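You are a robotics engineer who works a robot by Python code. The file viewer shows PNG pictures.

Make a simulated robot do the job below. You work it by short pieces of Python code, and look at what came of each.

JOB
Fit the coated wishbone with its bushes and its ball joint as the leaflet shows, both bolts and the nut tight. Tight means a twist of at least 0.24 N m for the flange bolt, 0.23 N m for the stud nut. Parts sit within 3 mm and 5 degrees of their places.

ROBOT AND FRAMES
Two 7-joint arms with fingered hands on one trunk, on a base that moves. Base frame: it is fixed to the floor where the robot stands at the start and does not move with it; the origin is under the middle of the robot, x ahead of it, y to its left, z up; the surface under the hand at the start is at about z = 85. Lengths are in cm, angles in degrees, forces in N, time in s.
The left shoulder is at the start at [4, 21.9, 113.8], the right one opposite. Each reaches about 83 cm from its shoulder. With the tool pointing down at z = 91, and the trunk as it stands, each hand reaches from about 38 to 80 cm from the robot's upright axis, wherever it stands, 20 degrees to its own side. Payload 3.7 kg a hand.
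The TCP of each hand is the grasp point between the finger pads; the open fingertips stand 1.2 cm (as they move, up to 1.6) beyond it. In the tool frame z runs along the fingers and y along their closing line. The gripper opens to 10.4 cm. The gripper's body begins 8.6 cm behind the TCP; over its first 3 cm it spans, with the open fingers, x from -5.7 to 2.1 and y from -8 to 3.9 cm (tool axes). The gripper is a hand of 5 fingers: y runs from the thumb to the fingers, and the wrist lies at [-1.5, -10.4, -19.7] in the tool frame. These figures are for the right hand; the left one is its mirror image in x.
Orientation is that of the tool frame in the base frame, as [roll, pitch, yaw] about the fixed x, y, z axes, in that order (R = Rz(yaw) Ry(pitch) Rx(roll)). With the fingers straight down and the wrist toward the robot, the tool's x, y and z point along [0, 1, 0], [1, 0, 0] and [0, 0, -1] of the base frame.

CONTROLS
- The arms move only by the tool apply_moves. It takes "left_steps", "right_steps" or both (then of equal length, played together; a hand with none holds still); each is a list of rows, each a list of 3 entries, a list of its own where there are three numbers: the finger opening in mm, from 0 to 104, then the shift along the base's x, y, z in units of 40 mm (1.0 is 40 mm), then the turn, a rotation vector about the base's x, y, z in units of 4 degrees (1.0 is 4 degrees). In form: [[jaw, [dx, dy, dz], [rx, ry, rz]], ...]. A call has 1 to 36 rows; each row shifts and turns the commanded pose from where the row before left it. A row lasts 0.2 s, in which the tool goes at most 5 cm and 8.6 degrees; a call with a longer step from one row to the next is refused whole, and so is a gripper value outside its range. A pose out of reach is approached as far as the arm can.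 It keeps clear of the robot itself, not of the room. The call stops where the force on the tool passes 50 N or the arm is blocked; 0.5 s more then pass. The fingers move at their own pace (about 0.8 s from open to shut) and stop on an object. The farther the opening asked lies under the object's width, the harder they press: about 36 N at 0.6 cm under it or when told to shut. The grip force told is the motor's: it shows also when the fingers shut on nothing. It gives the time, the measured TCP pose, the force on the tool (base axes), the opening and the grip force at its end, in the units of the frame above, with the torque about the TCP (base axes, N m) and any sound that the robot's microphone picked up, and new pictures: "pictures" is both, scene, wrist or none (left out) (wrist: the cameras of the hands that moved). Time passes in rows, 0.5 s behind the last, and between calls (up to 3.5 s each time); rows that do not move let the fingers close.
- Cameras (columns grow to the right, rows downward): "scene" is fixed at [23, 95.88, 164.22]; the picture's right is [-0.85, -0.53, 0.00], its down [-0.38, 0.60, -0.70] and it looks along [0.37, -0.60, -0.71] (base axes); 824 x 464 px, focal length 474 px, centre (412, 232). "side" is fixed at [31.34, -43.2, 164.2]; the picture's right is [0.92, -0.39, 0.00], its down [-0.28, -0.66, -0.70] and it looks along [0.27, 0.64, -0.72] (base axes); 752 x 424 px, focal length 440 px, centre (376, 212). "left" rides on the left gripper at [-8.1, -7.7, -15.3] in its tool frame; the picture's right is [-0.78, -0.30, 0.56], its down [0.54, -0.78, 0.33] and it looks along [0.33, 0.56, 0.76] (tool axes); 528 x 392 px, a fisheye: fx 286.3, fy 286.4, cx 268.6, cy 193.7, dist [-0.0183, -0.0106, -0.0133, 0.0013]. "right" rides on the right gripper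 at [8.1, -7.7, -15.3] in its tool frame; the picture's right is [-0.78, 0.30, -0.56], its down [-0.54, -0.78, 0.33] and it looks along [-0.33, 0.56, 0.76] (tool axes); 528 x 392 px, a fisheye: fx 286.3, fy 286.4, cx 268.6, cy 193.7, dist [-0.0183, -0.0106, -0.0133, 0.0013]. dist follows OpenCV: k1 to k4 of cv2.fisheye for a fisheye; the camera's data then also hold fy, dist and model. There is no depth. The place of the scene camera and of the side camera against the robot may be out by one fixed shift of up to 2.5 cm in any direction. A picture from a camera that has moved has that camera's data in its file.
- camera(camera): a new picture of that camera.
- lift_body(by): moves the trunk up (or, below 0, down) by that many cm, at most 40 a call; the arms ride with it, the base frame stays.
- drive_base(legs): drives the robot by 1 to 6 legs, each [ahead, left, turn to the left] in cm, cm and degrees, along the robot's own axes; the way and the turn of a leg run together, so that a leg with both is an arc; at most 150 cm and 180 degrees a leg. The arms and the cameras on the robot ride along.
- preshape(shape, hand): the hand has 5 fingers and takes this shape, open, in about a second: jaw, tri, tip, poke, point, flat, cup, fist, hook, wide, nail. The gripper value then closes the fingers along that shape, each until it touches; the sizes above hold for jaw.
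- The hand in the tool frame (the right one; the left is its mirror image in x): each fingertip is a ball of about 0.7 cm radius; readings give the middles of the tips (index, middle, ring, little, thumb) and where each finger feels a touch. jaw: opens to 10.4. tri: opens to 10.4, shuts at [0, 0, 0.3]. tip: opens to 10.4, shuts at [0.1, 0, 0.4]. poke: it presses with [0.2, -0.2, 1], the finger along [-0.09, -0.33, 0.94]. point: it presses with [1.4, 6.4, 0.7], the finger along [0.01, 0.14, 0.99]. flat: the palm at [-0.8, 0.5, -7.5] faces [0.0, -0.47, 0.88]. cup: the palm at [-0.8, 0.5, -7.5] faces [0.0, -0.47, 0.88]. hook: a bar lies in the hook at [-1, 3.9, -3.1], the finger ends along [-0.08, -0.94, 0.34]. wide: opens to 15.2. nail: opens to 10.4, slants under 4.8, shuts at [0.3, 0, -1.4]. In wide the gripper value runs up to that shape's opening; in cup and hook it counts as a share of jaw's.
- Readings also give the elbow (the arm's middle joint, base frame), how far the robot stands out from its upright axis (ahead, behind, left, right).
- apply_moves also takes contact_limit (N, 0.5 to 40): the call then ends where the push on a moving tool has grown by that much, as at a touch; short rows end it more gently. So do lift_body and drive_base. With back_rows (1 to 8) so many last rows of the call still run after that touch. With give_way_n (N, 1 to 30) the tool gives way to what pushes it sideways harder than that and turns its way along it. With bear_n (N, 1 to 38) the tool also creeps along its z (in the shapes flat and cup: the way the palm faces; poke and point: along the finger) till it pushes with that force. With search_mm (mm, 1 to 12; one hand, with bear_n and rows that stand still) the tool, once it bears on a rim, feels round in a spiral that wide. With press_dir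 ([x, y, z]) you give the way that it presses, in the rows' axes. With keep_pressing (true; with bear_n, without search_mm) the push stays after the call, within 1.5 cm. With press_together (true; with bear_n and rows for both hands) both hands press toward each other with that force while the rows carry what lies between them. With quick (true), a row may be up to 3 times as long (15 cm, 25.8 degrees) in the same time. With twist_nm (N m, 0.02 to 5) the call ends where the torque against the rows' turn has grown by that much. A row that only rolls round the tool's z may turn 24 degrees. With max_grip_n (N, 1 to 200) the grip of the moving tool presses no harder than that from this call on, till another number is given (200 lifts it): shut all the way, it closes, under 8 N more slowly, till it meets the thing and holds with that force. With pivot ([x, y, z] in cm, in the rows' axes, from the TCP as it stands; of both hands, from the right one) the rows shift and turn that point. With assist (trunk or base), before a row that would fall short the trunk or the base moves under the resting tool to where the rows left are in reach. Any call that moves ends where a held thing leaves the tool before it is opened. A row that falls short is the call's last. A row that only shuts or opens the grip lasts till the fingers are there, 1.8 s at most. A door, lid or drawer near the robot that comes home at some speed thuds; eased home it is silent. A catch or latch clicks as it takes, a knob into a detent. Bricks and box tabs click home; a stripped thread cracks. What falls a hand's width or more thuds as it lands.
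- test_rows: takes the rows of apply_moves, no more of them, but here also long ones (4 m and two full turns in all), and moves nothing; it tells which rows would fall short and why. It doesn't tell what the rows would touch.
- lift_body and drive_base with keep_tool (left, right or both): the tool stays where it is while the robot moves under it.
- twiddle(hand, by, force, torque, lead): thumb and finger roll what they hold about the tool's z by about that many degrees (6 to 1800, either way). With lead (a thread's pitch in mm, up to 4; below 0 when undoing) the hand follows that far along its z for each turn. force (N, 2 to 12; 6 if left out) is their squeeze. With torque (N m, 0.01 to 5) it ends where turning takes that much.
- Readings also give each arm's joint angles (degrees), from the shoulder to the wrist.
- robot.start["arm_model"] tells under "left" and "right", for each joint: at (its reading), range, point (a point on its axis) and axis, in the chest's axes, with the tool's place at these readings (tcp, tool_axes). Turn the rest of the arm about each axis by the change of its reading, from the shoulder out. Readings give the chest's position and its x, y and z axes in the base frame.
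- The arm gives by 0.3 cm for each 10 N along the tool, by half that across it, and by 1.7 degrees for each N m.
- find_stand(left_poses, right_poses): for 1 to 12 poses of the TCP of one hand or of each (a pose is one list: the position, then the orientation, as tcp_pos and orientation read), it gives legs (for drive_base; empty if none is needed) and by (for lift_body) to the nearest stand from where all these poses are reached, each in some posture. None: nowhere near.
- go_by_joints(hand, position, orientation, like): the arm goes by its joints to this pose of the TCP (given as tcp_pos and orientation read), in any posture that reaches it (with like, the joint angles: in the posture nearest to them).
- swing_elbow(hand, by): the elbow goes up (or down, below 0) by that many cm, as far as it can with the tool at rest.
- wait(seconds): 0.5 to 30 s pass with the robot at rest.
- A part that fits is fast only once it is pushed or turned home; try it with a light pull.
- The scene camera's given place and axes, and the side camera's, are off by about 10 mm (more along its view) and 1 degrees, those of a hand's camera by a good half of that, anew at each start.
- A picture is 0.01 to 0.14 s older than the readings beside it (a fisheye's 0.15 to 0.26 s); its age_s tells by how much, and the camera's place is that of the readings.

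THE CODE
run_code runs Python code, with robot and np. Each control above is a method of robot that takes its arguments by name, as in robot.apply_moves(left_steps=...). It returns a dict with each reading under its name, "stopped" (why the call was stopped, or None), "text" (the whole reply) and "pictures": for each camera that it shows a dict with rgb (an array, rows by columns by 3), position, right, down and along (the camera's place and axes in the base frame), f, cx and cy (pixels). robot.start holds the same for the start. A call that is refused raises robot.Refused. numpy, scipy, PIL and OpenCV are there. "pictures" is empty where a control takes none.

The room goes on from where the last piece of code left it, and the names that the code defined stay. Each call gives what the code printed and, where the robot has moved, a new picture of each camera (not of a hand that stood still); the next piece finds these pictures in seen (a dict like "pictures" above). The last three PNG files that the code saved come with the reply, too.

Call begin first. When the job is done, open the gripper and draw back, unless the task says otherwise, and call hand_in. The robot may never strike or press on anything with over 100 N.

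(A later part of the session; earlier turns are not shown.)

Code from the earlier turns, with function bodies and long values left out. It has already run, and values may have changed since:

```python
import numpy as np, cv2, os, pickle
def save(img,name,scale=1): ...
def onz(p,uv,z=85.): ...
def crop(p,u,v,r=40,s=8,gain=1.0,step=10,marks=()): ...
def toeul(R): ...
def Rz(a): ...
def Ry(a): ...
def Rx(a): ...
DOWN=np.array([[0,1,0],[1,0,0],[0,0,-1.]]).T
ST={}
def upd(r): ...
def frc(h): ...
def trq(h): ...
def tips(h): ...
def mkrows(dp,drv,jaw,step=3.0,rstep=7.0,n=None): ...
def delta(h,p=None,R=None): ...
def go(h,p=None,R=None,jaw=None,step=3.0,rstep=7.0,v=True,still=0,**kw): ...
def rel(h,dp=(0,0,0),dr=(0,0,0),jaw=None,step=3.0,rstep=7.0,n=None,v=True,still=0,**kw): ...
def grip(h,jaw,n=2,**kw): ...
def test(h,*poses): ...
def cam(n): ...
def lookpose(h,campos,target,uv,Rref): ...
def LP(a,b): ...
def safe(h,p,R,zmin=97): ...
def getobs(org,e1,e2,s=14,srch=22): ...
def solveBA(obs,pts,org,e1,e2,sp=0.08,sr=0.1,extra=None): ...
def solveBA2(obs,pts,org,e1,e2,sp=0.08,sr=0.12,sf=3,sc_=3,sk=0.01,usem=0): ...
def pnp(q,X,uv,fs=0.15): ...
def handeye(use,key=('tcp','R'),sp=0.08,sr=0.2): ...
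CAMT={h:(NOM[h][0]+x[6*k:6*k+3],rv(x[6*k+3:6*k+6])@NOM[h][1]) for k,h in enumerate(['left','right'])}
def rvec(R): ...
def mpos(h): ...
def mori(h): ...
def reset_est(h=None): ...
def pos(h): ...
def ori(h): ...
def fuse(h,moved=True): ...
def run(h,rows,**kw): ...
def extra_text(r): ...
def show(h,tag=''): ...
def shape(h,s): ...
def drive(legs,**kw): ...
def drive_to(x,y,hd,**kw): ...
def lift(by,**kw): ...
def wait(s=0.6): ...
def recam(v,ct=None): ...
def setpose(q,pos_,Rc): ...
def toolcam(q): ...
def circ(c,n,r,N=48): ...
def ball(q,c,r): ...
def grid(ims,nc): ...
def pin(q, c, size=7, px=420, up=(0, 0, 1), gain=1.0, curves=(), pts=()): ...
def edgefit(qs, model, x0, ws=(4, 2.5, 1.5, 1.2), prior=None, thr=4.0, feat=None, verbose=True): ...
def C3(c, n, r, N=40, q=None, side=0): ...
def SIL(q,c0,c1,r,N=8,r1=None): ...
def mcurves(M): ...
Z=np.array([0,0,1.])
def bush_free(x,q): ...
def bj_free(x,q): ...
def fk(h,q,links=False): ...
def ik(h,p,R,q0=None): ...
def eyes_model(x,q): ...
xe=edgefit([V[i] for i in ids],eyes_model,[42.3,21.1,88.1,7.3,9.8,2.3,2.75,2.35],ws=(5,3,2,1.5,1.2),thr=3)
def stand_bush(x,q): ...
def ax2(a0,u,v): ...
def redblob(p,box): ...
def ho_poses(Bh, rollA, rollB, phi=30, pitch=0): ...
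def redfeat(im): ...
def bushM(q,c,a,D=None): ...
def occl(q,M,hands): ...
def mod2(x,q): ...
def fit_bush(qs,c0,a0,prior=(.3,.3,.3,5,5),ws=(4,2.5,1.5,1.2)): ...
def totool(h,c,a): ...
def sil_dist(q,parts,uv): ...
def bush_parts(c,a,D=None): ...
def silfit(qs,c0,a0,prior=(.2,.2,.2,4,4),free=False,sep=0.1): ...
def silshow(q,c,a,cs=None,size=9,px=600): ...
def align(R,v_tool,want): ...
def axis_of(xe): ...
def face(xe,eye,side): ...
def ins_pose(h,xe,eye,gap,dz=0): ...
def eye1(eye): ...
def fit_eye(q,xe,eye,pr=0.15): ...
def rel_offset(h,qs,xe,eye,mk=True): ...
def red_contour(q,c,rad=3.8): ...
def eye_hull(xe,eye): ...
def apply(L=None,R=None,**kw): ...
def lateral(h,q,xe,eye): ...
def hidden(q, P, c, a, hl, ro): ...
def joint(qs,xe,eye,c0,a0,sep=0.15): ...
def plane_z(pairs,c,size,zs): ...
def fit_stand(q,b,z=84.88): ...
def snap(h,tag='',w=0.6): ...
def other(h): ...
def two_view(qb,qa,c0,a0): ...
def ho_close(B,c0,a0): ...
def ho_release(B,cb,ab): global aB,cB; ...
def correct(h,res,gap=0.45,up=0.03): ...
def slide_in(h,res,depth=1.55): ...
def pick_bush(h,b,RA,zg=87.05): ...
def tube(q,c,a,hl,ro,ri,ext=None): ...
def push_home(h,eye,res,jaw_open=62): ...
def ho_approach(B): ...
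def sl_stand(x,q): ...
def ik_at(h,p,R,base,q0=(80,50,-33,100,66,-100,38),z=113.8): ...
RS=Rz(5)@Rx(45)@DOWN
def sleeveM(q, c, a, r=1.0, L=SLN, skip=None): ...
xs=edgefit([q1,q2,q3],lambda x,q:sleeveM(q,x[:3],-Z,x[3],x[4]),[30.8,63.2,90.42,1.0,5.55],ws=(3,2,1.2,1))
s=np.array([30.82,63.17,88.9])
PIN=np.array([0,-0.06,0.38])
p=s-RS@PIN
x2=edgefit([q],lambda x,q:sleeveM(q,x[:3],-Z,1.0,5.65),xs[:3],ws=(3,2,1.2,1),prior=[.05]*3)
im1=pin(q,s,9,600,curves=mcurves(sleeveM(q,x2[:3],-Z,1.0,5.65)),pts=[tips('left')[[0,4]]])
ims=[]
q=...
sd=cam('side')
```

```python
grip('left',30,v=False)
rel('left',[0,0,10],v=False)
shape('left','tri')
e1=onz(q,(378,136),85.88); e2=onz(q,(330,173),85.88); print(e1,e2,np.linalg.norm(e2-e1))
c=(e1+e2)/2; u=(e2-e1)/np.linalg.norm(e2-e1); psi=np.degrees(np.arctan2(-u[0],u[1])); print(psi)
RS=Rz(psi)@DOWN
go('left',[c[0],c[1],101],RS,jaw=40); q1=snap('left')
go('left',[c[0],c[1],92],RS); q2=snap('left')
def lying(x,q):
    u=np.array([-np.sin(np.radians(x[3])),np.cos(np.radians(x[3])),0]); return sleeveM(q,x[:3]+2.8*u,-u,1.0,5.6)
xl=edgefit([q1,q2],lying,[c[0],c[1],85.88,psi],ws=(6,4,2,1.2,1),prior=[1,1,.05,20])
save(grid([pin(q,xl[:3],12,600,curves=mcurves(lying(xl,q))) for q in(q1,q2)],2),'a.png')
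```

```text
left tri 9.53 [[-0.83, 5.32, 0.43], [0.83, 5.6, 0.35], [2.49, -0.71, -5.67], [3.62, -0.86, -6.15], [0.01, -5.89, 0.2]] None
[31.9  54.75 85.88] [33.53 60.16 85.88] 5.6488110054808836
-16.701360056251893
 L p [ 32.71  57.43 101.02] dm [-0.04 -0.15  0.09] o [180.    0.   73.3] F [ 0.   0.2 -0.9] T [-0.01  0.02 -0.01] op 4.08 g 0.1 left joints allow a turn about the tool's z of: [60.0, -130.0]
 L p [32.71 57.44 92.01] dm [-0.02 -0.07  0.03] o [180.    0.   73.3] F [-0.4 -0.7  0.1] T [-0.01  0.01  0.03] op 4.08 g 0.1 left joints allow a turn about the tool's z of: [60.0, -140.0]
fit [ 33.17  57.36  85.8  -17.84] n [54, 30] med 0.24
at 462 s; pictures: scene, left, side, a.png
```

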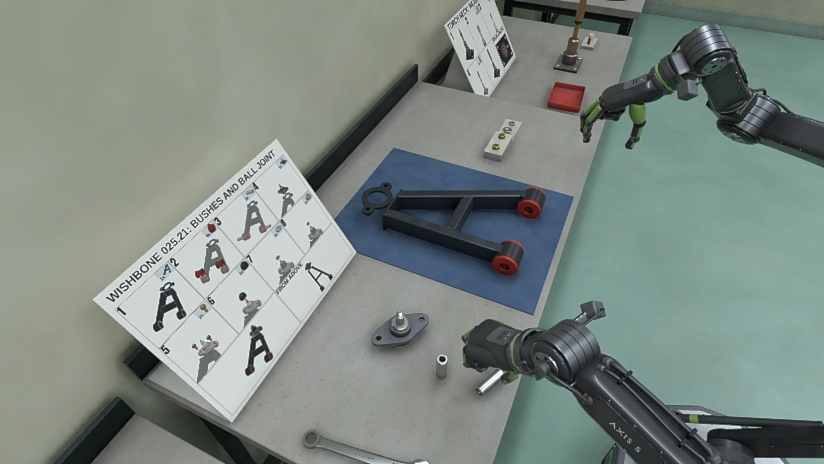

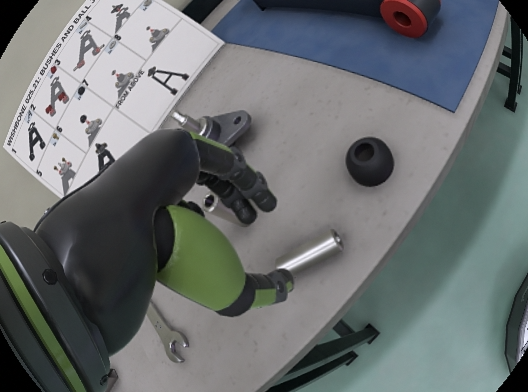

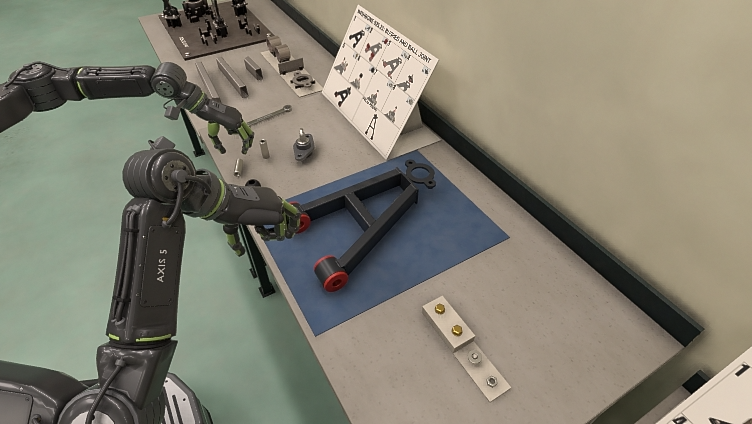

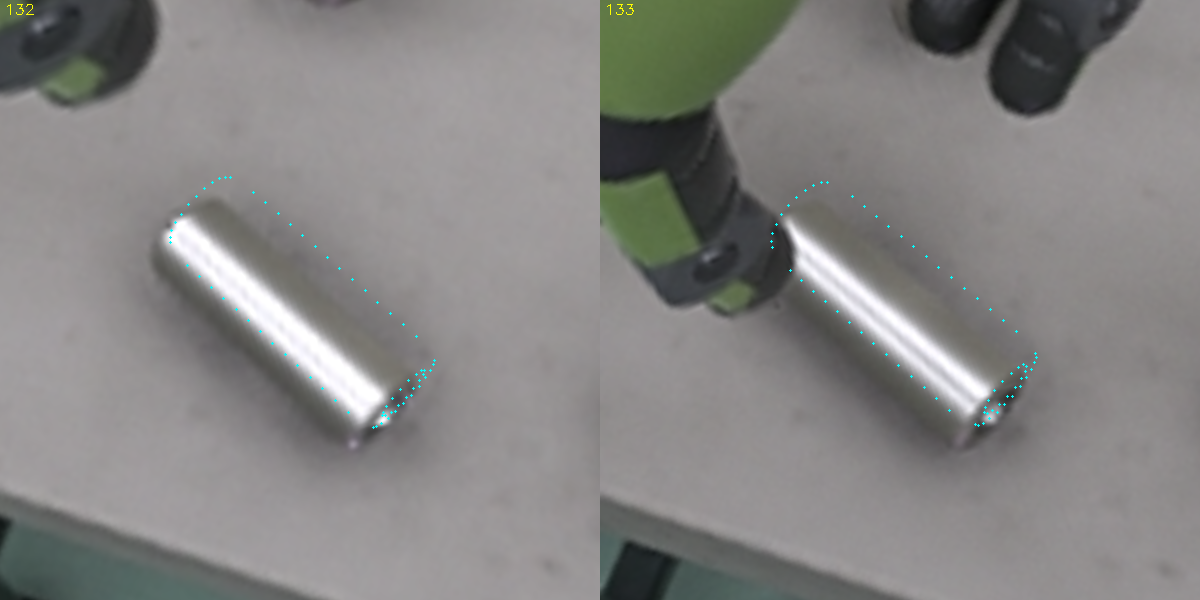

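```python
def slfeat(im):
    im=im.astype(np.float32); g=im.mean(2); return np.dstack([np.minimum(g,np.percentile(g,80)),5*cv2.GaussianBlur(im[...,1]-im[...,2],(0,0),0.7)])
xl=edgefit([q1,q2],lying,[32.65,57.5,85.88,-17.5],ws=(2,1.5,1.2,1),prior=[1,1,.05,20],feat=slfeat,thr=2)
save(grid([pin(q,xl[:3],8,600,curves=mcurves(lying(xl,q))) for q in(q1,q2)],2),'a.png')
```

```text
fit [ 32.56  57.41  85.89 -17.95] n [62, 57] med 0.33
at 462 s; pictures: a.png
```

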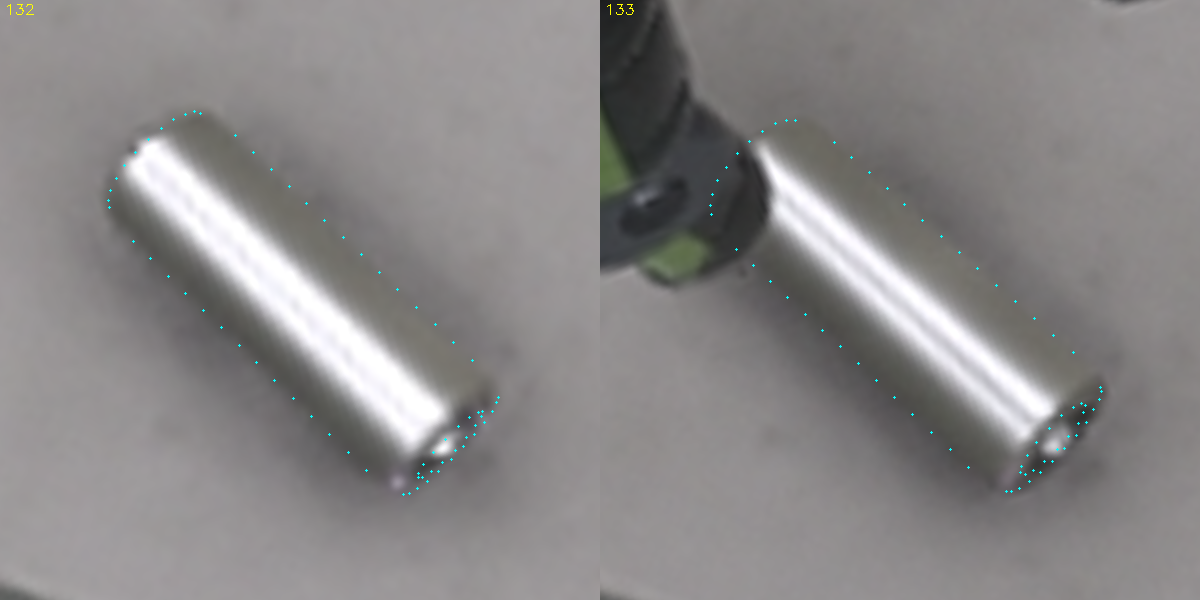

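```python
psi=xl[3]; u=np.array([-np.sin(np.radians(psi)),np.cos(np.radians(psi)),0]); RS=Rz(psi)@DOWN
g=np.array([32.6,57.42,0])+1.35*u+0.08*RS[:,1]
go('left',g+89*Z,RS,jaw=34,step=1.5,contact_limit=3)
r=go('left',g+85.7*Z,RS,step=0.4,contact_limit=2.5); print(ST['left_fingertips'])
q=snap('left'); save(pin(q,xl[:3],10,700,curves=mcurves(lying(xl,q))),'a.png')
```

```text
L p [33.07 58.68 89.03] dm [-0.14  0.01  0.13] o [180.   -0.   72.1] F [-0.3  0.2  0. ] T [ 0.01 -0.01  0.01] op 3.16 g 0.0 left joints allow a turn about the tool's z of: [60.0, -130.0]
 L p [33.09 58.68 86.29] dm [ 0.    0.05 -0.  ] o [180.   -0.   72.1] F [ 0.  -0.3  1.6] T [0.01 0.02 0.02] op 3.46 g 0.1 left_touch: [-, -, -, -, [-0.39, -2.83, 1.23]] | left joints allow a turn about the tool's z of: [50.0, -130.0] | stopped in row 9 (left hand): the force on the tool changed by as much as was asked; the commanded pose now lies on the row's line, as far along as the tool got
[[-0.95, 2.39, 0.4], [0.91, 2.39, 0.42], [2.49, -0.71, -5.67], [3.63, -0.76, -6.18], [0.0, -2.56, 0.36]]
at 467 s; pictures: scene, left, side, a.png
```

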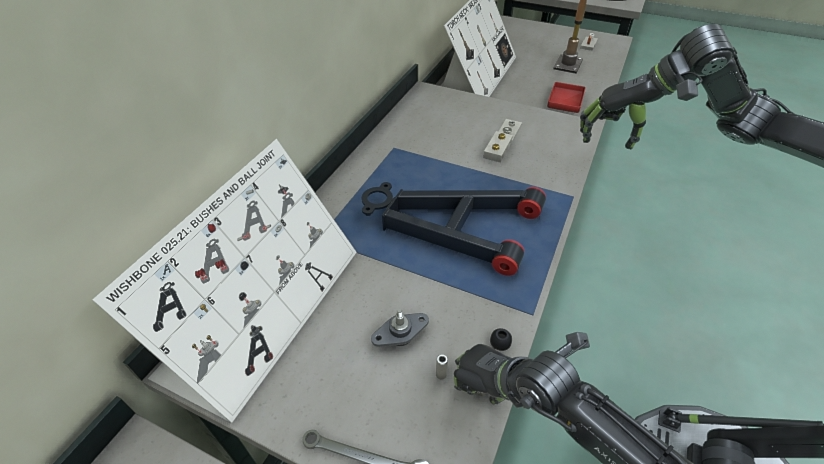

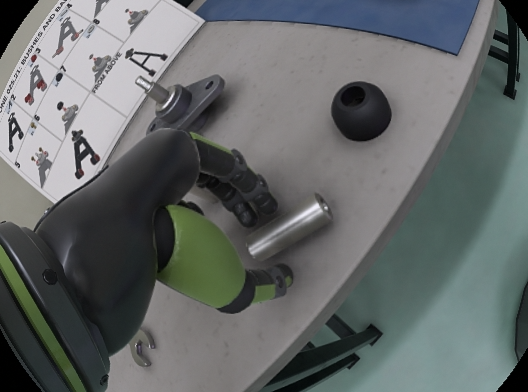

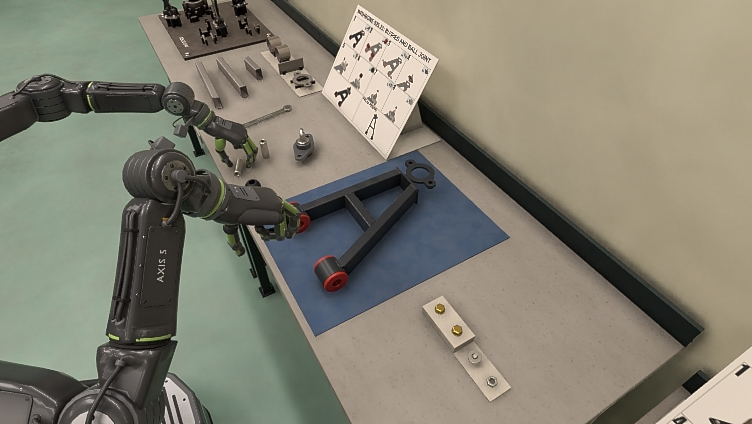

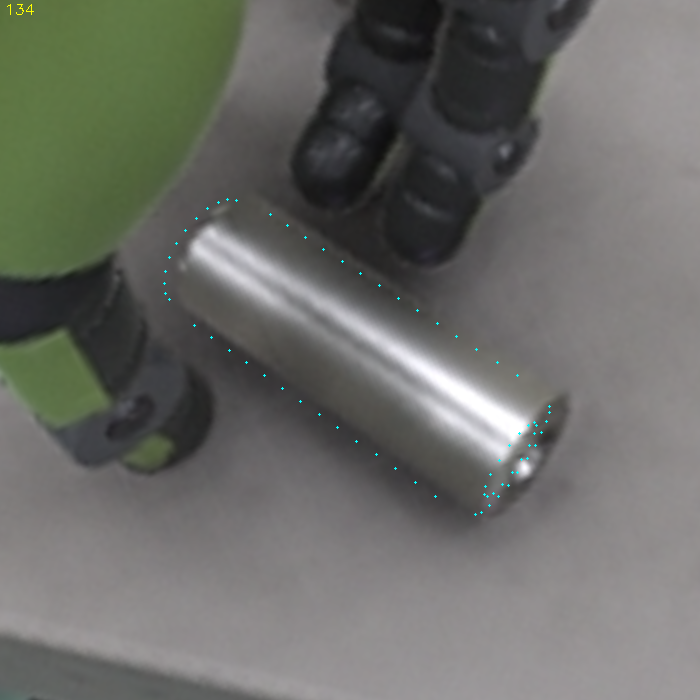

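```python
rel('left',[0,0,0.07],n=1,v=False)
grip('left',0,n=4,max_grip_n=6); print(ST['left_fingertips'])
grip('left',0,n=3,max_grip_n=10); print(ST['left_fingertips'])
wait(1.5); show('left')
q=snap('left',w=0); save(pin(q,xl[:3],10,700,curves=mcurves(lying(xl,q))),'a.png')
```

```text
L p [33.08 58.71 86.32] dm [-0.02  0.09 -0.07] o [180.   -0.   72.1] F [-0.3  0.5  0.6] T [-0.01  0.02  0.  ] op 1.2 g 6.1 left_mean force: [-0.29, 0.02, 1.66] | left_touch: [[-1.0, 0.83, 0.45], [0.89, 0.76, 0.39], -, -, [-0.08, -1.21, 0.38]] | right_mean force: [0.03, 0.06, -0.09] | left joints allow a turn about the tool's z of: [50.0, -130.0]
[[-0.89, 1.35, 0.45], [0.9, 1.24, 0.38], [2.53, -0.68, -6.27], [3.52, -0.61, -6.77], [0.01, -1.68, 0.29]]
 L p [33.08 58.71 86.32] dm [-0.02  0.07 -0.09] o [180.   -0.   72.1] F [ 0.1 -0.2  0.6] T [ 0.04 -0.03  0.02] op 1.27 g 9.9 left_mean force: [-0.48, -0.04, 0.54] | left_touch: [[-0.94, 0.75, 0.37], [0.87, 0.85, 0.39], -, -, [-0.01, -1.11, 0.37]] | right_mean force: [0.41, -0.05, 0.06] | left joints allow a turn about the tool's z of: [50.0, -130.0]
[[-0.89, 1.35, 0.45], [0.9, 1.24, 0.38], [2.46, -0.49, -6.49], [3.67, -0.49, -7.0], [-0.03, -1.56, 0.32]]
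 L p [33.08 58.71 86.32] dm [-0.02  0.08 -0.09] o [180.   -0.   72.1] F [-0.7 -0.5  0.7] T [0.01 0.02 0.  ] op 1.26 g 10.0 left_mean force: [-0.3, -0.12, 0.04] | left_touch: [[-0.97, 0.78, 0.35], [0.9, 0.83, 0.4], -, -, [0.01, -1.09, 0.4]] | right_mean force: [-0.09, -0.02, -0.21]
at 471 s; pictures: scene, left, side, a.png
```

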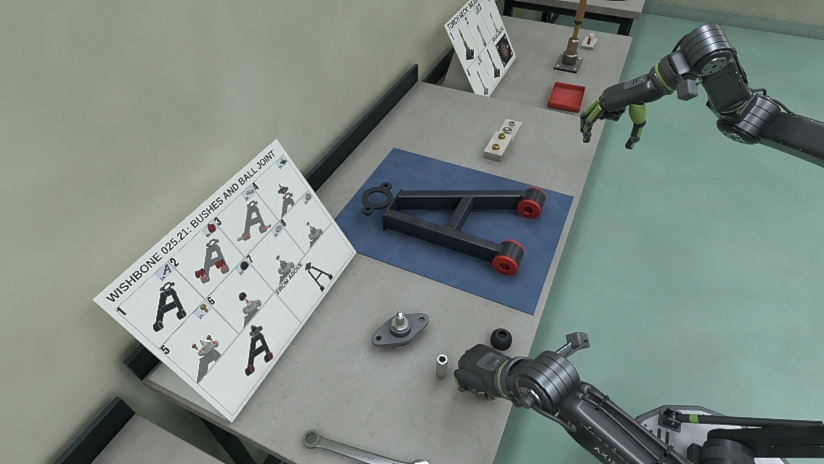

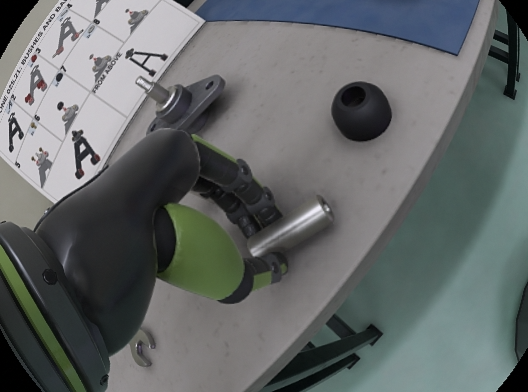

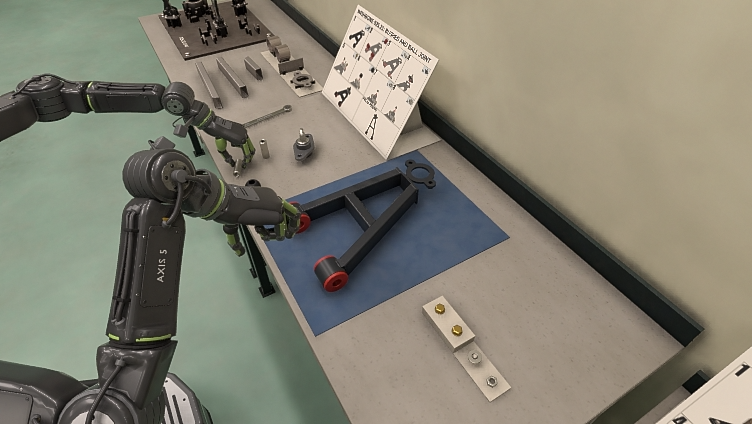

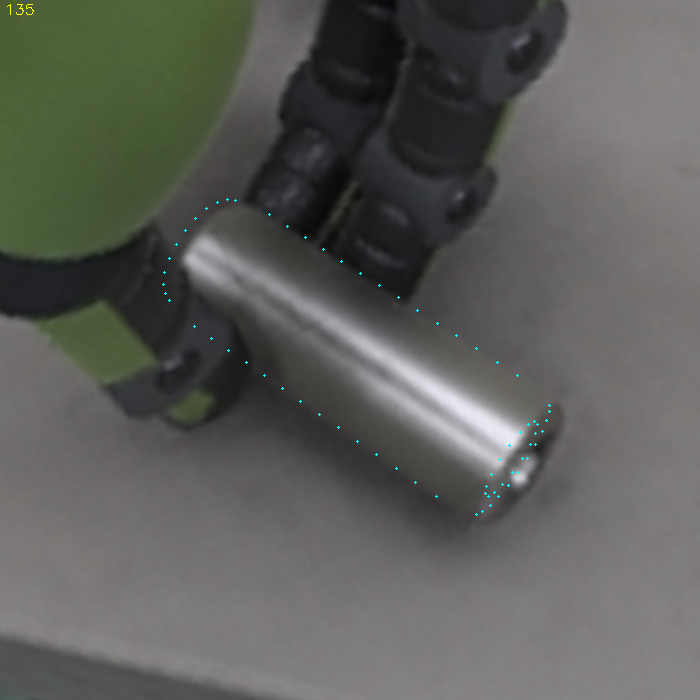

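```python
rel('left',[0,0,0.8],step=0.3); wait(2); show('left')
q=snap('left',w=0); qt=toolcam(q)
def held_sleeve(qs,c0,a0,prior=(.1,.1,.1,3,3),ws=(2.5,1.5,1.2,1),feat=slfeat):
    c0=np.asarray(c0,float); a0=np.asarray(a0,float)
    def un(x): a=ax2(a0,x[3],x[4]); return c0+1.4*a0+x[:3]-1.4*a,a
    x=edgefit(qs,lambda x,q:sleeveM(q,*un(x),1.0,5.6),np.zeros(5),ws=ws,prior=prior,feat=feat,thr=2); return un(x)
cS,aS=held_sleeve([qt],[1.35,-0.15,0.38],[-1.,0,0]); print(cS,aS)
im1=pin(qt,cS+2.8*aS,9,600,up=(0,0,-1),curves=mcurves(sleeveM(qt,cS,aS,1.0,5.6)))
if ST['left_opening']>1.0:
    rel('left',[1,0,4.5],step=1.2,v=False); go('left',[38,50,93],step=2,v=False); go('left',[40,41,93],Rz(7.5)@DOWN,step=2,rstep=5)
q=snap('left'); qt=toolcam(q)
save(grid([im1,pin(qt,cS+2.8*aS,9,600,up=(0,0,-1),curves=mcurves(sleeveM(qt,cS,aS,1.0,5.6)))],2),'a.png')
```

```text
L p [33.06 58.7  87.13] dm [-0.07 -0.01  0.03] o [179.9  -0.   72. ] F [ 0.  -1.2 -0.7] T [-0.02  0.   -0.01] op 1.26 g 10.3 left_touch: [[-0.86, 0.79, 0.42], [0.91, 0.85, 0.37], -, -, [0.01, -1.11, 0.35]] | left joints allow a turn about the tool's z of: [50.0, -130.0]
 L p [33.06 58.7  87.13] dm [-0.06 -0.02  0.01] o [179.9  -0.   72. ] F [-0.9  1.2 -0.5] T [ 0.05 -0.01  0.  ] op 1.26 g 10.2 left_mean force: [0.01, 0.09, -0.56] | left_touch: [[-0.87, 0.8, 0.42], [0.89, 0.76, 0.42], -, -, [-0.05, -1.1, 0.3]] | right_mean force: [0.21, 0.0, -0.07]
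fit [0.07 0.25 0.46 3.95 5.45] n [48] med 0.2
[1.41 0.19 0.98] [-0.99 -0.06 -0.1 ]
 L p [40.01 41.   92.97] dm [ 0.05 -0.01 -0.14] o [-179.9   -0.    97.5] F [ 0.2 -1.5 -1.3] T [ 0.05 -0.03  0.02] op 1.31 g 9.8 left_touch: [[-0.9, 0.82, 0.42], [0.8, 0.86, 0.44], -, -, [-0.1, -1.12, 0.31]] | left joints allow a turn about the tool's z of: [70.0, -60.0]
at 480 s; pictures: scene, left, side, a.png
```

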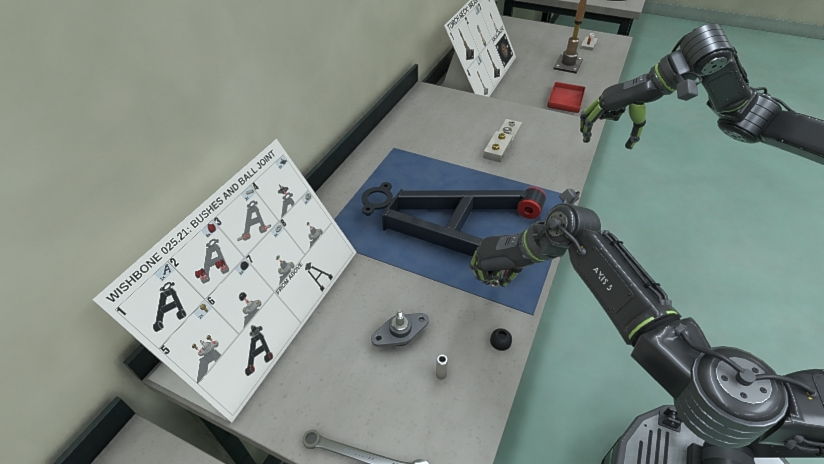

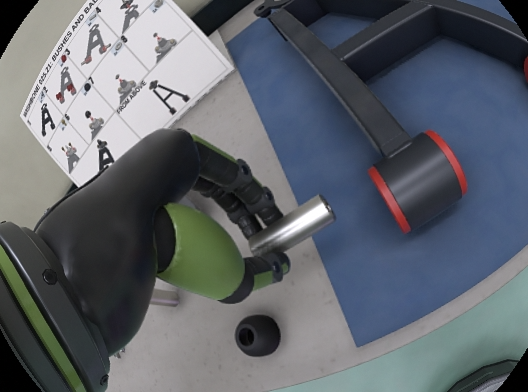

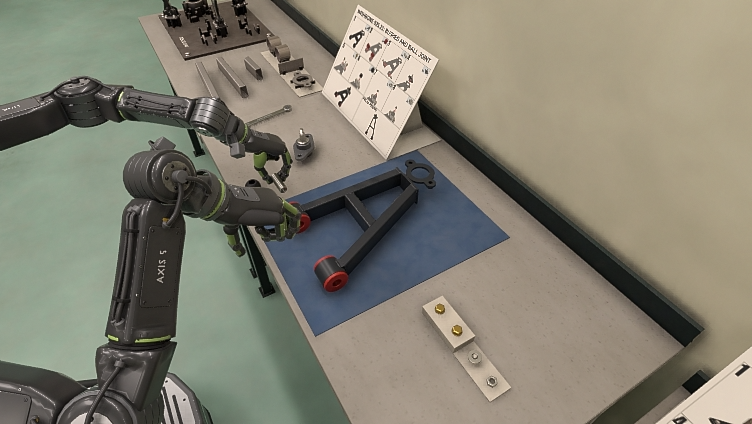

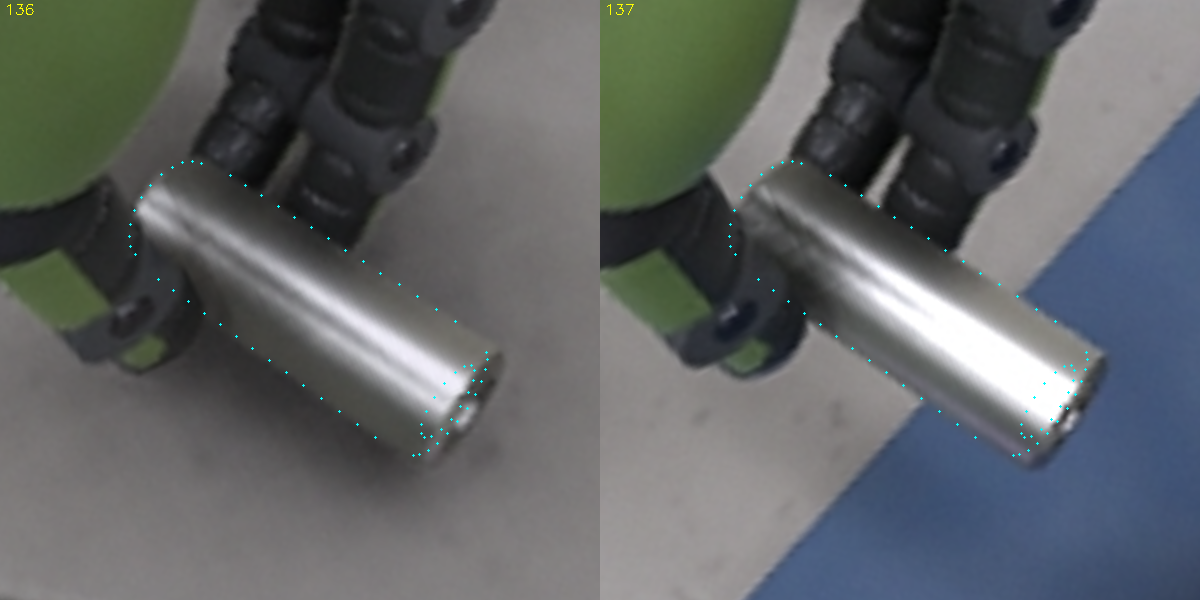

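```python
ea=axis_of(xe); fwd=np.cross(ea,Z)
tgt=face(xe,1,1)+2*ea
for cp,uv in(([22,32,99.],(90,250)),([23,30,98.],(70,230)),([24,34,100.],(80,280))):
    p,R=lookpose('right',np.array(cp),tgt,uv,Rz(10)@Ry(-40)@DOWN)
    T=p+np.array(ST['right_fingertips'])@R.T
    print(p,toeul(R),T[[0,1,4]].round(1).tolist(),'wrist',p+R@[-1.5,-10.4,-19.7],ik('right',p,R))
print('left cam',pos('left')+ori('left')@CAMT['left'][0]-[0,2,4.5])
```

```text
[38.63 25.17 96.26] [127.06   2.86  94.42] [[41.2, 26.4, 99.1], [41.4, 24.6, 99.2], [36.5, 24.8, 92.9]] wrist [16.81 22.17 99.9 ] (array([ 54.6,  23.8, -72.5,  99.1, -29.5, -71.9,  80.7]), 0.0)
[39.6  23.16 95.12] [126.79   1.37  94.09] [[42.2, 24.3, 98.0], [42.4, 22.5, 98.1], [37.4, 22.9, 91.7]] wrist [17.75 20.17 98.63] (array([ 52.3,  26.3, -70.7,  98.2, -31.3, -68.3,  83.4]), 0.0)
[40.39 26.4  97.92] [126.33   6.06  92.13] [[43.0, 27.7, 100.8], [43.1, 25.9, 101.0], [38.3, 25.9, 94.5]] wrist [ 18.41  24.44 101.35] (array([ 59.6,  20. , -74.8,  93.8, -27.5, -74.1,  78.7]), 0.0)
left cam [ 33.14  30.26 103.55]
at 480 s; pictures: none, as the robot has not moved
```

```python
pO,RO=lookpose('right',np.array([22,25,99.]),tgt,(70,230),Rz(0)@Ry(-40)@DOWN)
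print(pO,toeul(RO),(pO+np.array(ST['right_fingertips'])@RO.T)[[0,1,4]],ik('right',pO,RO))
cS=np.array([1.2,-0.15,0.3]); aS=np.array([-1.,0,0])
def sl_pose(h,eye,side,gap,dz):
    d=-side*ea; R=align(Rz(xe[3])@DOWN,aS,d); lead=face(xe,eye,side)-d*(0.5+gap)+(dz+0.22)*Z
    return lead-R@(cS+5.6*aS),R
p,R=sl_pose('left',1,1,1.2,0.0); print(p)
go('left',[p[0],p[1]+0.5,92],R,step=2,v=False); go('left',p,R,step=1,contact_limit=3)
t=test('right',(pO+[0,-6,6],RO),(pO,RO))
if 'every row' in t: go('right',pO+[0,-6,6],RO,jaw=30,v=False); go('right',pO,RO,step=2,contact_limit=5); print(ST['right_elbow'])
q=snap('left'); q4=snap('right',w=0)
c0=pos('left')+ori('left')@cS; a0=ori('left')@aS
save(grid([pin(k,tgt,12,700,gain=1.3,curves=mcurves(eye1(1)(xe,k))+mcurves(sleeveM(k,c0,a0,1.0,5.6))) for k in(q,q4)],2),'a.png')
```

```text
[39.01 20.78 94.13] [128.5  -10.01 100.34] [[41.65 21.66 97.1 ]
 [42.02 19.88 96.8 ]
 [36.68 20.91 90.84]] (array([ 38.2,  29.6, -52.8, 102.5, -30.2, -51.8,  83.1]), 0.0)
[40.26 38.78 88.46]
 L p [40.25 38.76 88.45] dm [-0.03 -0.11 -0.07] o [-180.    -0.    97.5] F [-0.6 -1.2 -0.9] T [ 0.03 -0.03 -0.01] op 1.31 g 9.8 left_touch: [[-0.92, 0.79, 0.4], [0.82, 0.81, 0.44], -, -, [-0.02, -1.09, 0.25]] | left joints allow a turn about the tool's z of: [70.0, -60.0]
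5 rows: every row is in reach
right fingertips at the last pose, as now bent (base frame): [[41.7, 21.6, 97.0], [42.0, 19.8, 96.7], [34.9, 16.9, 96.4], [34.5, 15.7, 96.6], [36.6, 20.8, 90.7]]
 R p [39.03 20.81 94.1 ] dm [ 0.04  0.05 -0.07] o [128.5  -9.9 100.3] F [-0.9 -0.5 -0.7] T [ 0.01  0.   -0.01] op 2.93 g 0.0 left_touch: [[-0.86, 0.85, 0.47], [0.94, 0.82, 0.47], -, -, [0.07, -1.07, 0.36]] | right joints allow a turn about the tool's z of: [80.0, -330.0]
[0.34, -7.97, 90.22]
at 489 s; pictures: scene, right, left, side, a.png
```

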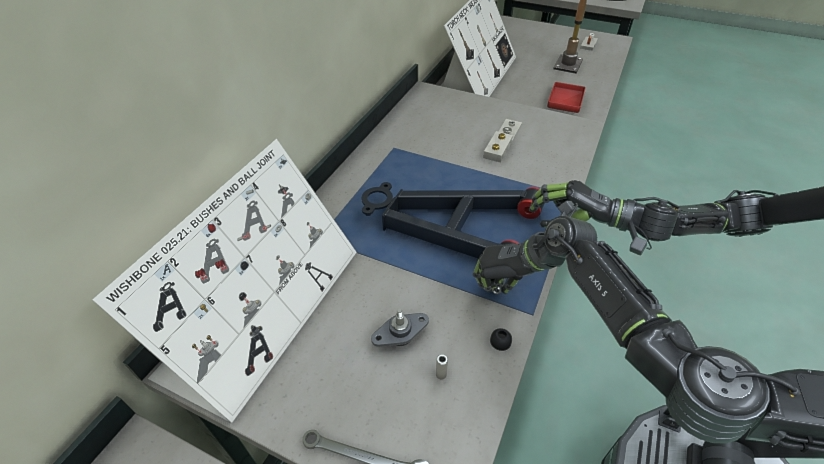

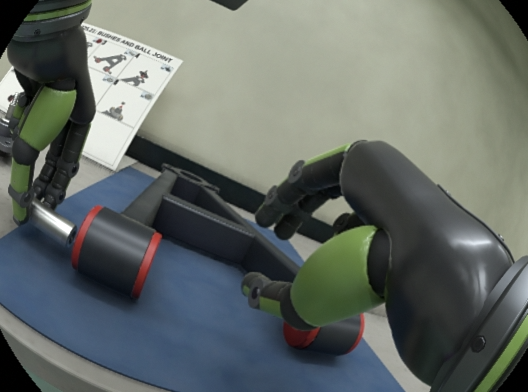

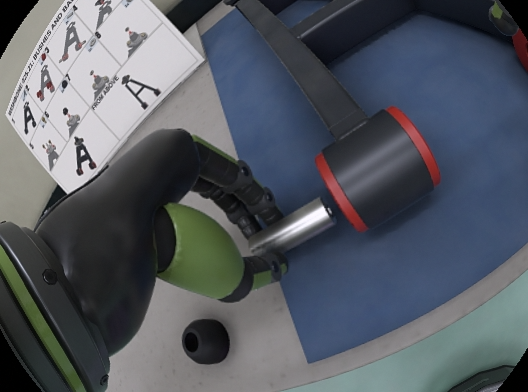

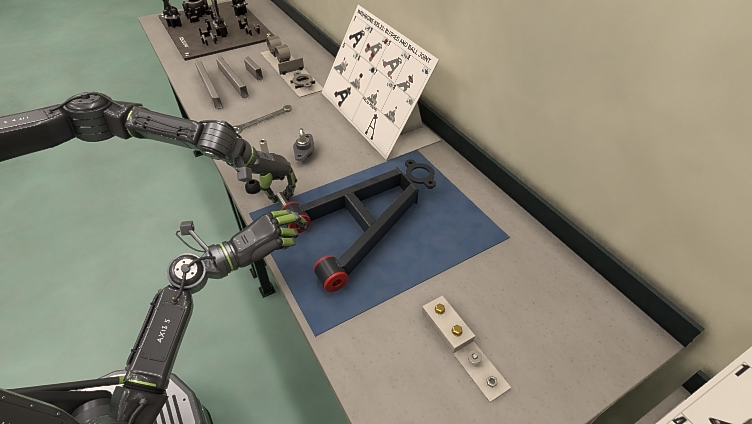

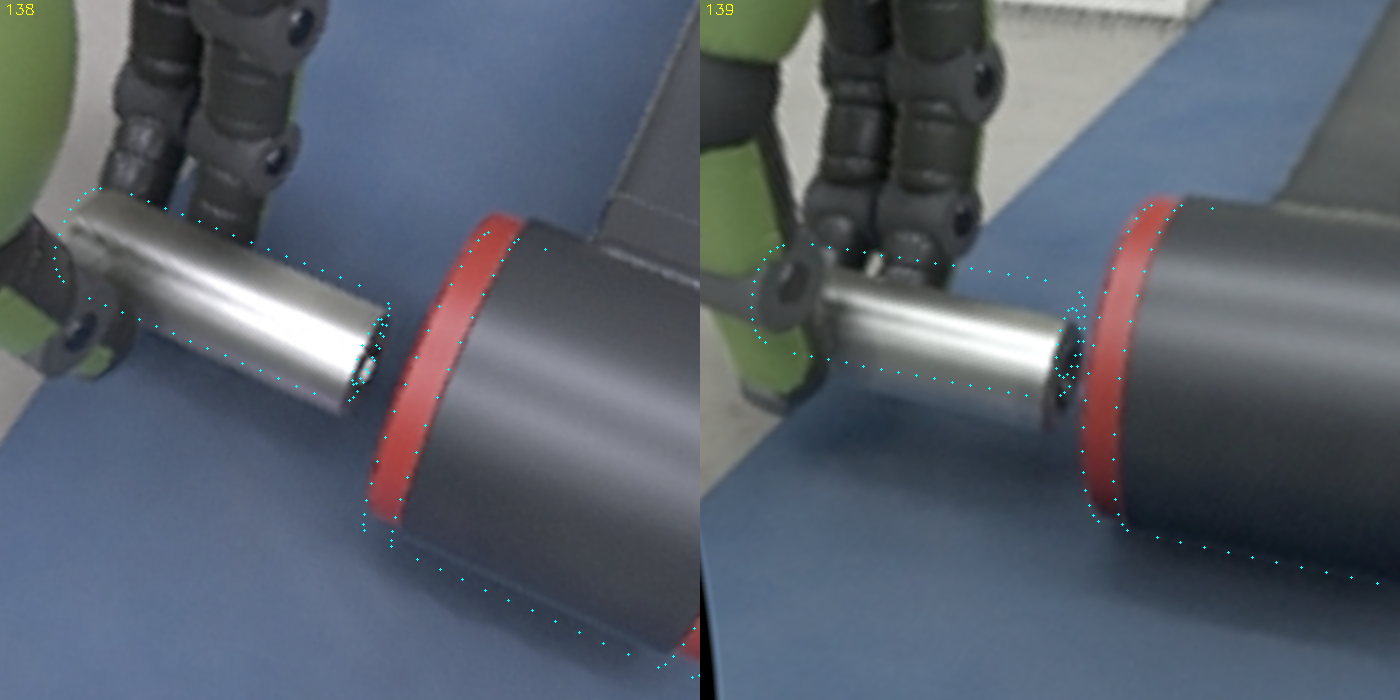

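```python
def sfeat(im):
    im=im.astype(np.float32); g=im.mean(2); return np.dstack([np.minimum(g,125),1.6*np.clip(im[...,0]-im[...,2],-70,40)])
def joint_sl(qs,xe,eye,c0,a0,x0=None,ws=(5,3,2,1.5,1.2)):
    ec=xe[:3]+eye*xe[4]*axis_of(xe); n=len(qs); idx={q['i']:k for k,q in enumerate(qs)}
    def parts(x,q):
        k=idx[q['i']]; sh=x[9+3*(k-1):12+3*(k-1)] if k else 0
        ae=axis_of([0,0,0,xe[3]+x[3]]); e=ec+x[:3]+sh; ab=ax2(a0,x[7],x[8]); b=c0+4*a0+x[4:7]+x[:3]+sh-4*ab
        return e,ae,b,ab
    def mE(x,q):
        e,ae,b,ab=parts(x,q); return tube(q,e,ae,*xe[5:8])
    def mS(x,q):
        e,ae,b,ab=parts(x,q); L=b+5.6*ab
        M=[SIL(q,b+1.9*ab,L,1.0,14),C3(L,ab,0.9,24,q,-1 if (q['position']-L)@ab>1 else 1)]
        return M
    cache={}
    def m(x,q):
        e,ae,b,ab=parts(x,q); ME=mE(x,q); MB=mS(x,q)
        if q['i'] not in cache: cache[q['i']]=[~hidden(q,k[0],b+2.8*ab,ab,2.9,1.15) for k in ME]+[~hidden(q,k[0],e,ae,xe[5]+0.6,xe[6]+0.1) for k in MB]
        return [(k[0],k[1],k[2]&v) for k,v in zip(ME+MB,cache[q['i']])]
    pr=[.15,.15,.15,.3,.3,.3,.3,3,3]+[.2]*(3*n-3)
    if x0 is None:
        x=edgefit(qs,mE,np.zeros(len(pr)),ws=(7,4,2.5,1.5),prior=pr,thr=3,feat=sfeat,verbose=False); x[4:7]=-x[:3]+np.array([0,0,-0.25])
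    else: x=x0
    x=edgefit(qs,m,x,ws=ws,prior=pr,thr=3,feat=sfeat,verbose=False)
    e,ae,b,ab=parts(x,qs[0]); d=ae*np.sign(ae@ab); fw=np.cross(ae,Z); f=e-(xe[5]+0.5)*d; B=np.array([fw,d,Z])
    print('eye dev',x[:4],'view shift',x[9:],'\n back fw/along/up',B@(b-f),'front',B@(b+5.6*ab-f),'axis err fw/up',np.degrees([ab@fw,ab[2]]))
    save(grid([pin(q,f-1.2*d,11,700,gain=1.4,curves=mcurves(m(x,q))) for q in qs],2),'a.png')
    return B@(b-f),B@(b+5.6*ab-f),ab,B,x
res=joint_sl([q,q4],xe,1,c0,a0)
```

```text
eye dev [ 0.19 -0.09  0.42 -0.24] view shift [-0.38 -0.11 -0.15] 
 back fw/along/up [-0.41 -7.03  0.05] front [-0.23 -1.46 -0.55] axis err fw/up [ 1.88 -6.2 ]
at 489 s; pictures: a.png
```

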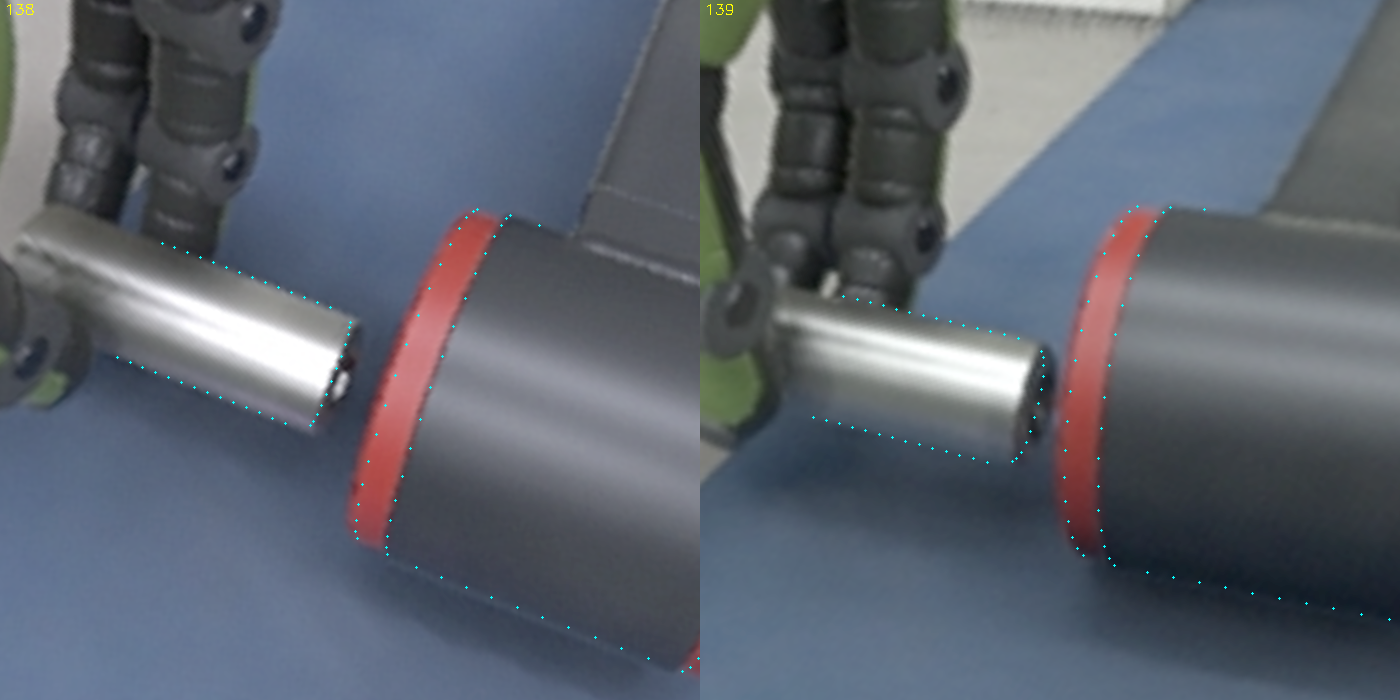

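```python
x0=res[4].copy(); x0[4:7]+=0.3*res[3][1]
res=joint_sl([q,q4],xe,1,c0,a0,x0=x0,ws=(1.5,1.2,1.2))
def correct_sl(h,res,gap=0.5,up=0.02,k=0.85):
    global cS,aS
    bk,fr,ab,B,x=res; fw,d,_=B
    c0=pos(h)+ori(h)@cS; a0=ori(h)@aS; b=c0+4*a0+x[4:7]+x[:3]-4*ab
    cS,aS=totool(h,b,ab)
    rot=np.degrees(np.cross(ab,d))*k
    dp=-fr[0]*fw+(-gap-fr[1])*d+(up-fr[2])*Z
    return rel(h,dp,rot,n=4,pivot=list(map(float,b+5.6*ab-pos(h))))
correct_sl('left',res,0.6)
q=snap('left'); q4=snap('right',w=0)
c0=pos('left')+ori('left')@cS; a0=ori('left')@aS
x0=res[4].copy(); x0[4:7]=-x0[:3]; x0[7:9]=0
res=joint_sl([q,q4],xe,1,c0,a0,x0=x0,ws=(2,1.5,1.2))
```

```text
eye dev [ 0.18 -0.09  0.43 -0.33] view shift [-0.33 -0.11 -0.18] 
 back fw/along/up [-0.36 -6.82 -0.05] front [-0.25 -1.25 -0.55] axis err fw/up [ 1.2  -5.14]
 L p [40.64 38.17 88.67] dm [-0.07 -0.08 -0.05] o [-180.     4.4   96.5] F [ 0.4  0.2 -0.4] T [ 0.03  0.   -0.01] op 1.06 g 10.0 left_touch: [[-0.86, 0.84, 0.39], [0.93, 0.86, 0.41], -, -, [-0.04, -1.11, 0.31]] | left joints allow a turn about the tool's z of: [60.0, -60.0]
eye dev [ 0.08 -0.1   0.31 -0.24] view shift [-0.28 -0.11 -0.03] 
 back fw/along/up [ 0.06 -6.02  0.24] front [ 0.23 -0.42  0.04] axis err fw/up [ 1.83 -2.1 ]
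at 491 s; pictures: scene, left, side, a.png
```

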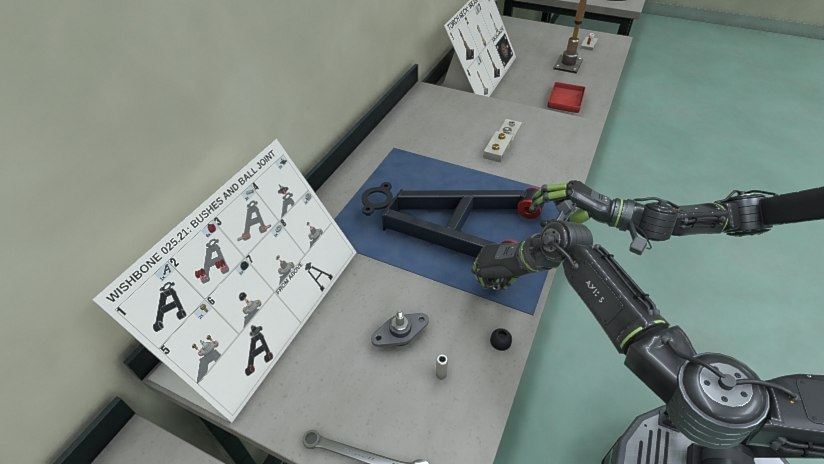

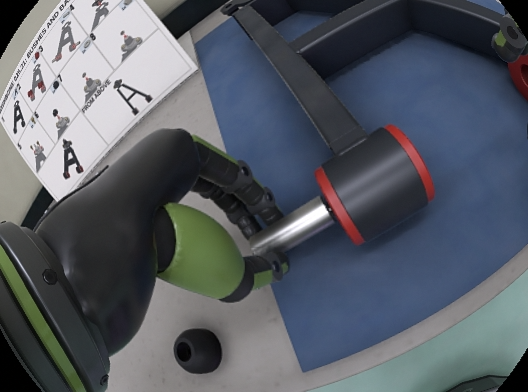

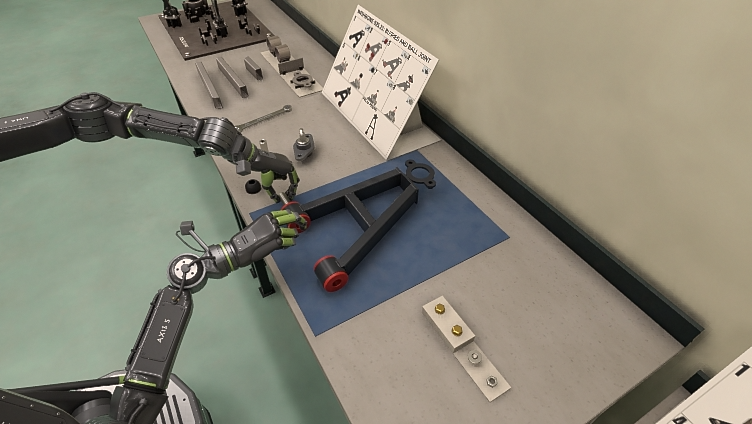

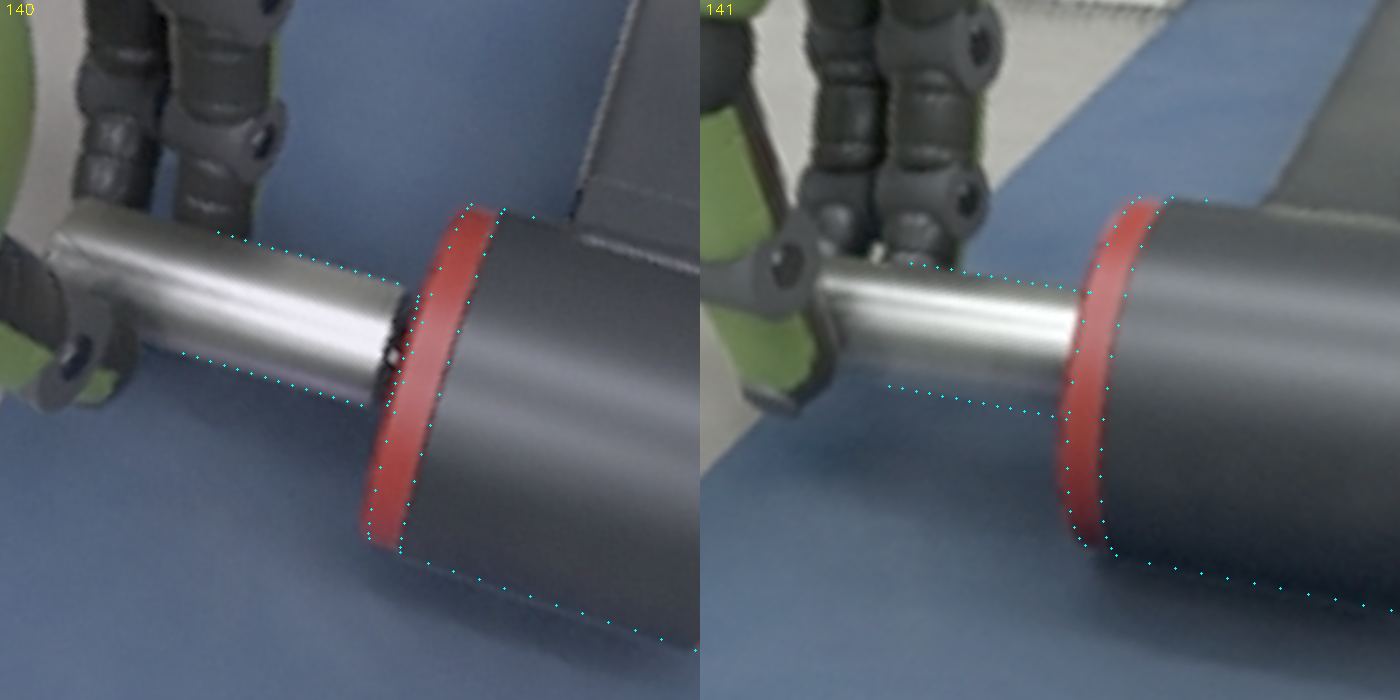

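```python
correct_sl('left',res,0.45,k=0.6)
q=snap('left',w=1); q4=snap('right',w=0)
c0=pos('left')+ori('left')@cS; a0=ori('left')@aS
x0=res[4].copy(); x0[4:7]=-x0[:3]; x0[7:9]=0
res=joint_sl([q,q4],xe,1,c0,a0,x0=x0,ws=(2,1.5,1.2))
```

```text
L p [40.48 38.19 88.53] dm [-0.03  0.01 -0.08] o [-179.9    5.6   95.4] F [-0.3 -1.  -1.7] T [ 0.03  0.03 -0.01] op 1.07 g 10.0 left_touch: [[-1.08, 0.84, 0.44], [0.95, 0.83, 0.39], -, -, [-0.11, -1.08, 0.34]] | left joints allow a turn about the tool's z of: [60.0, -60.0]
eye dev [ 0.08 -0.11  0.3  -0.29] view shift [-0.28 -0.1  -0.02] 
 back fw/along/up [-0.09 -5.92  0.12] front [-0.02 -0.33  0.01] axis err fw/up [ 0.74 -1.12]
at 493 s; pictures: scene, side, a.png
```

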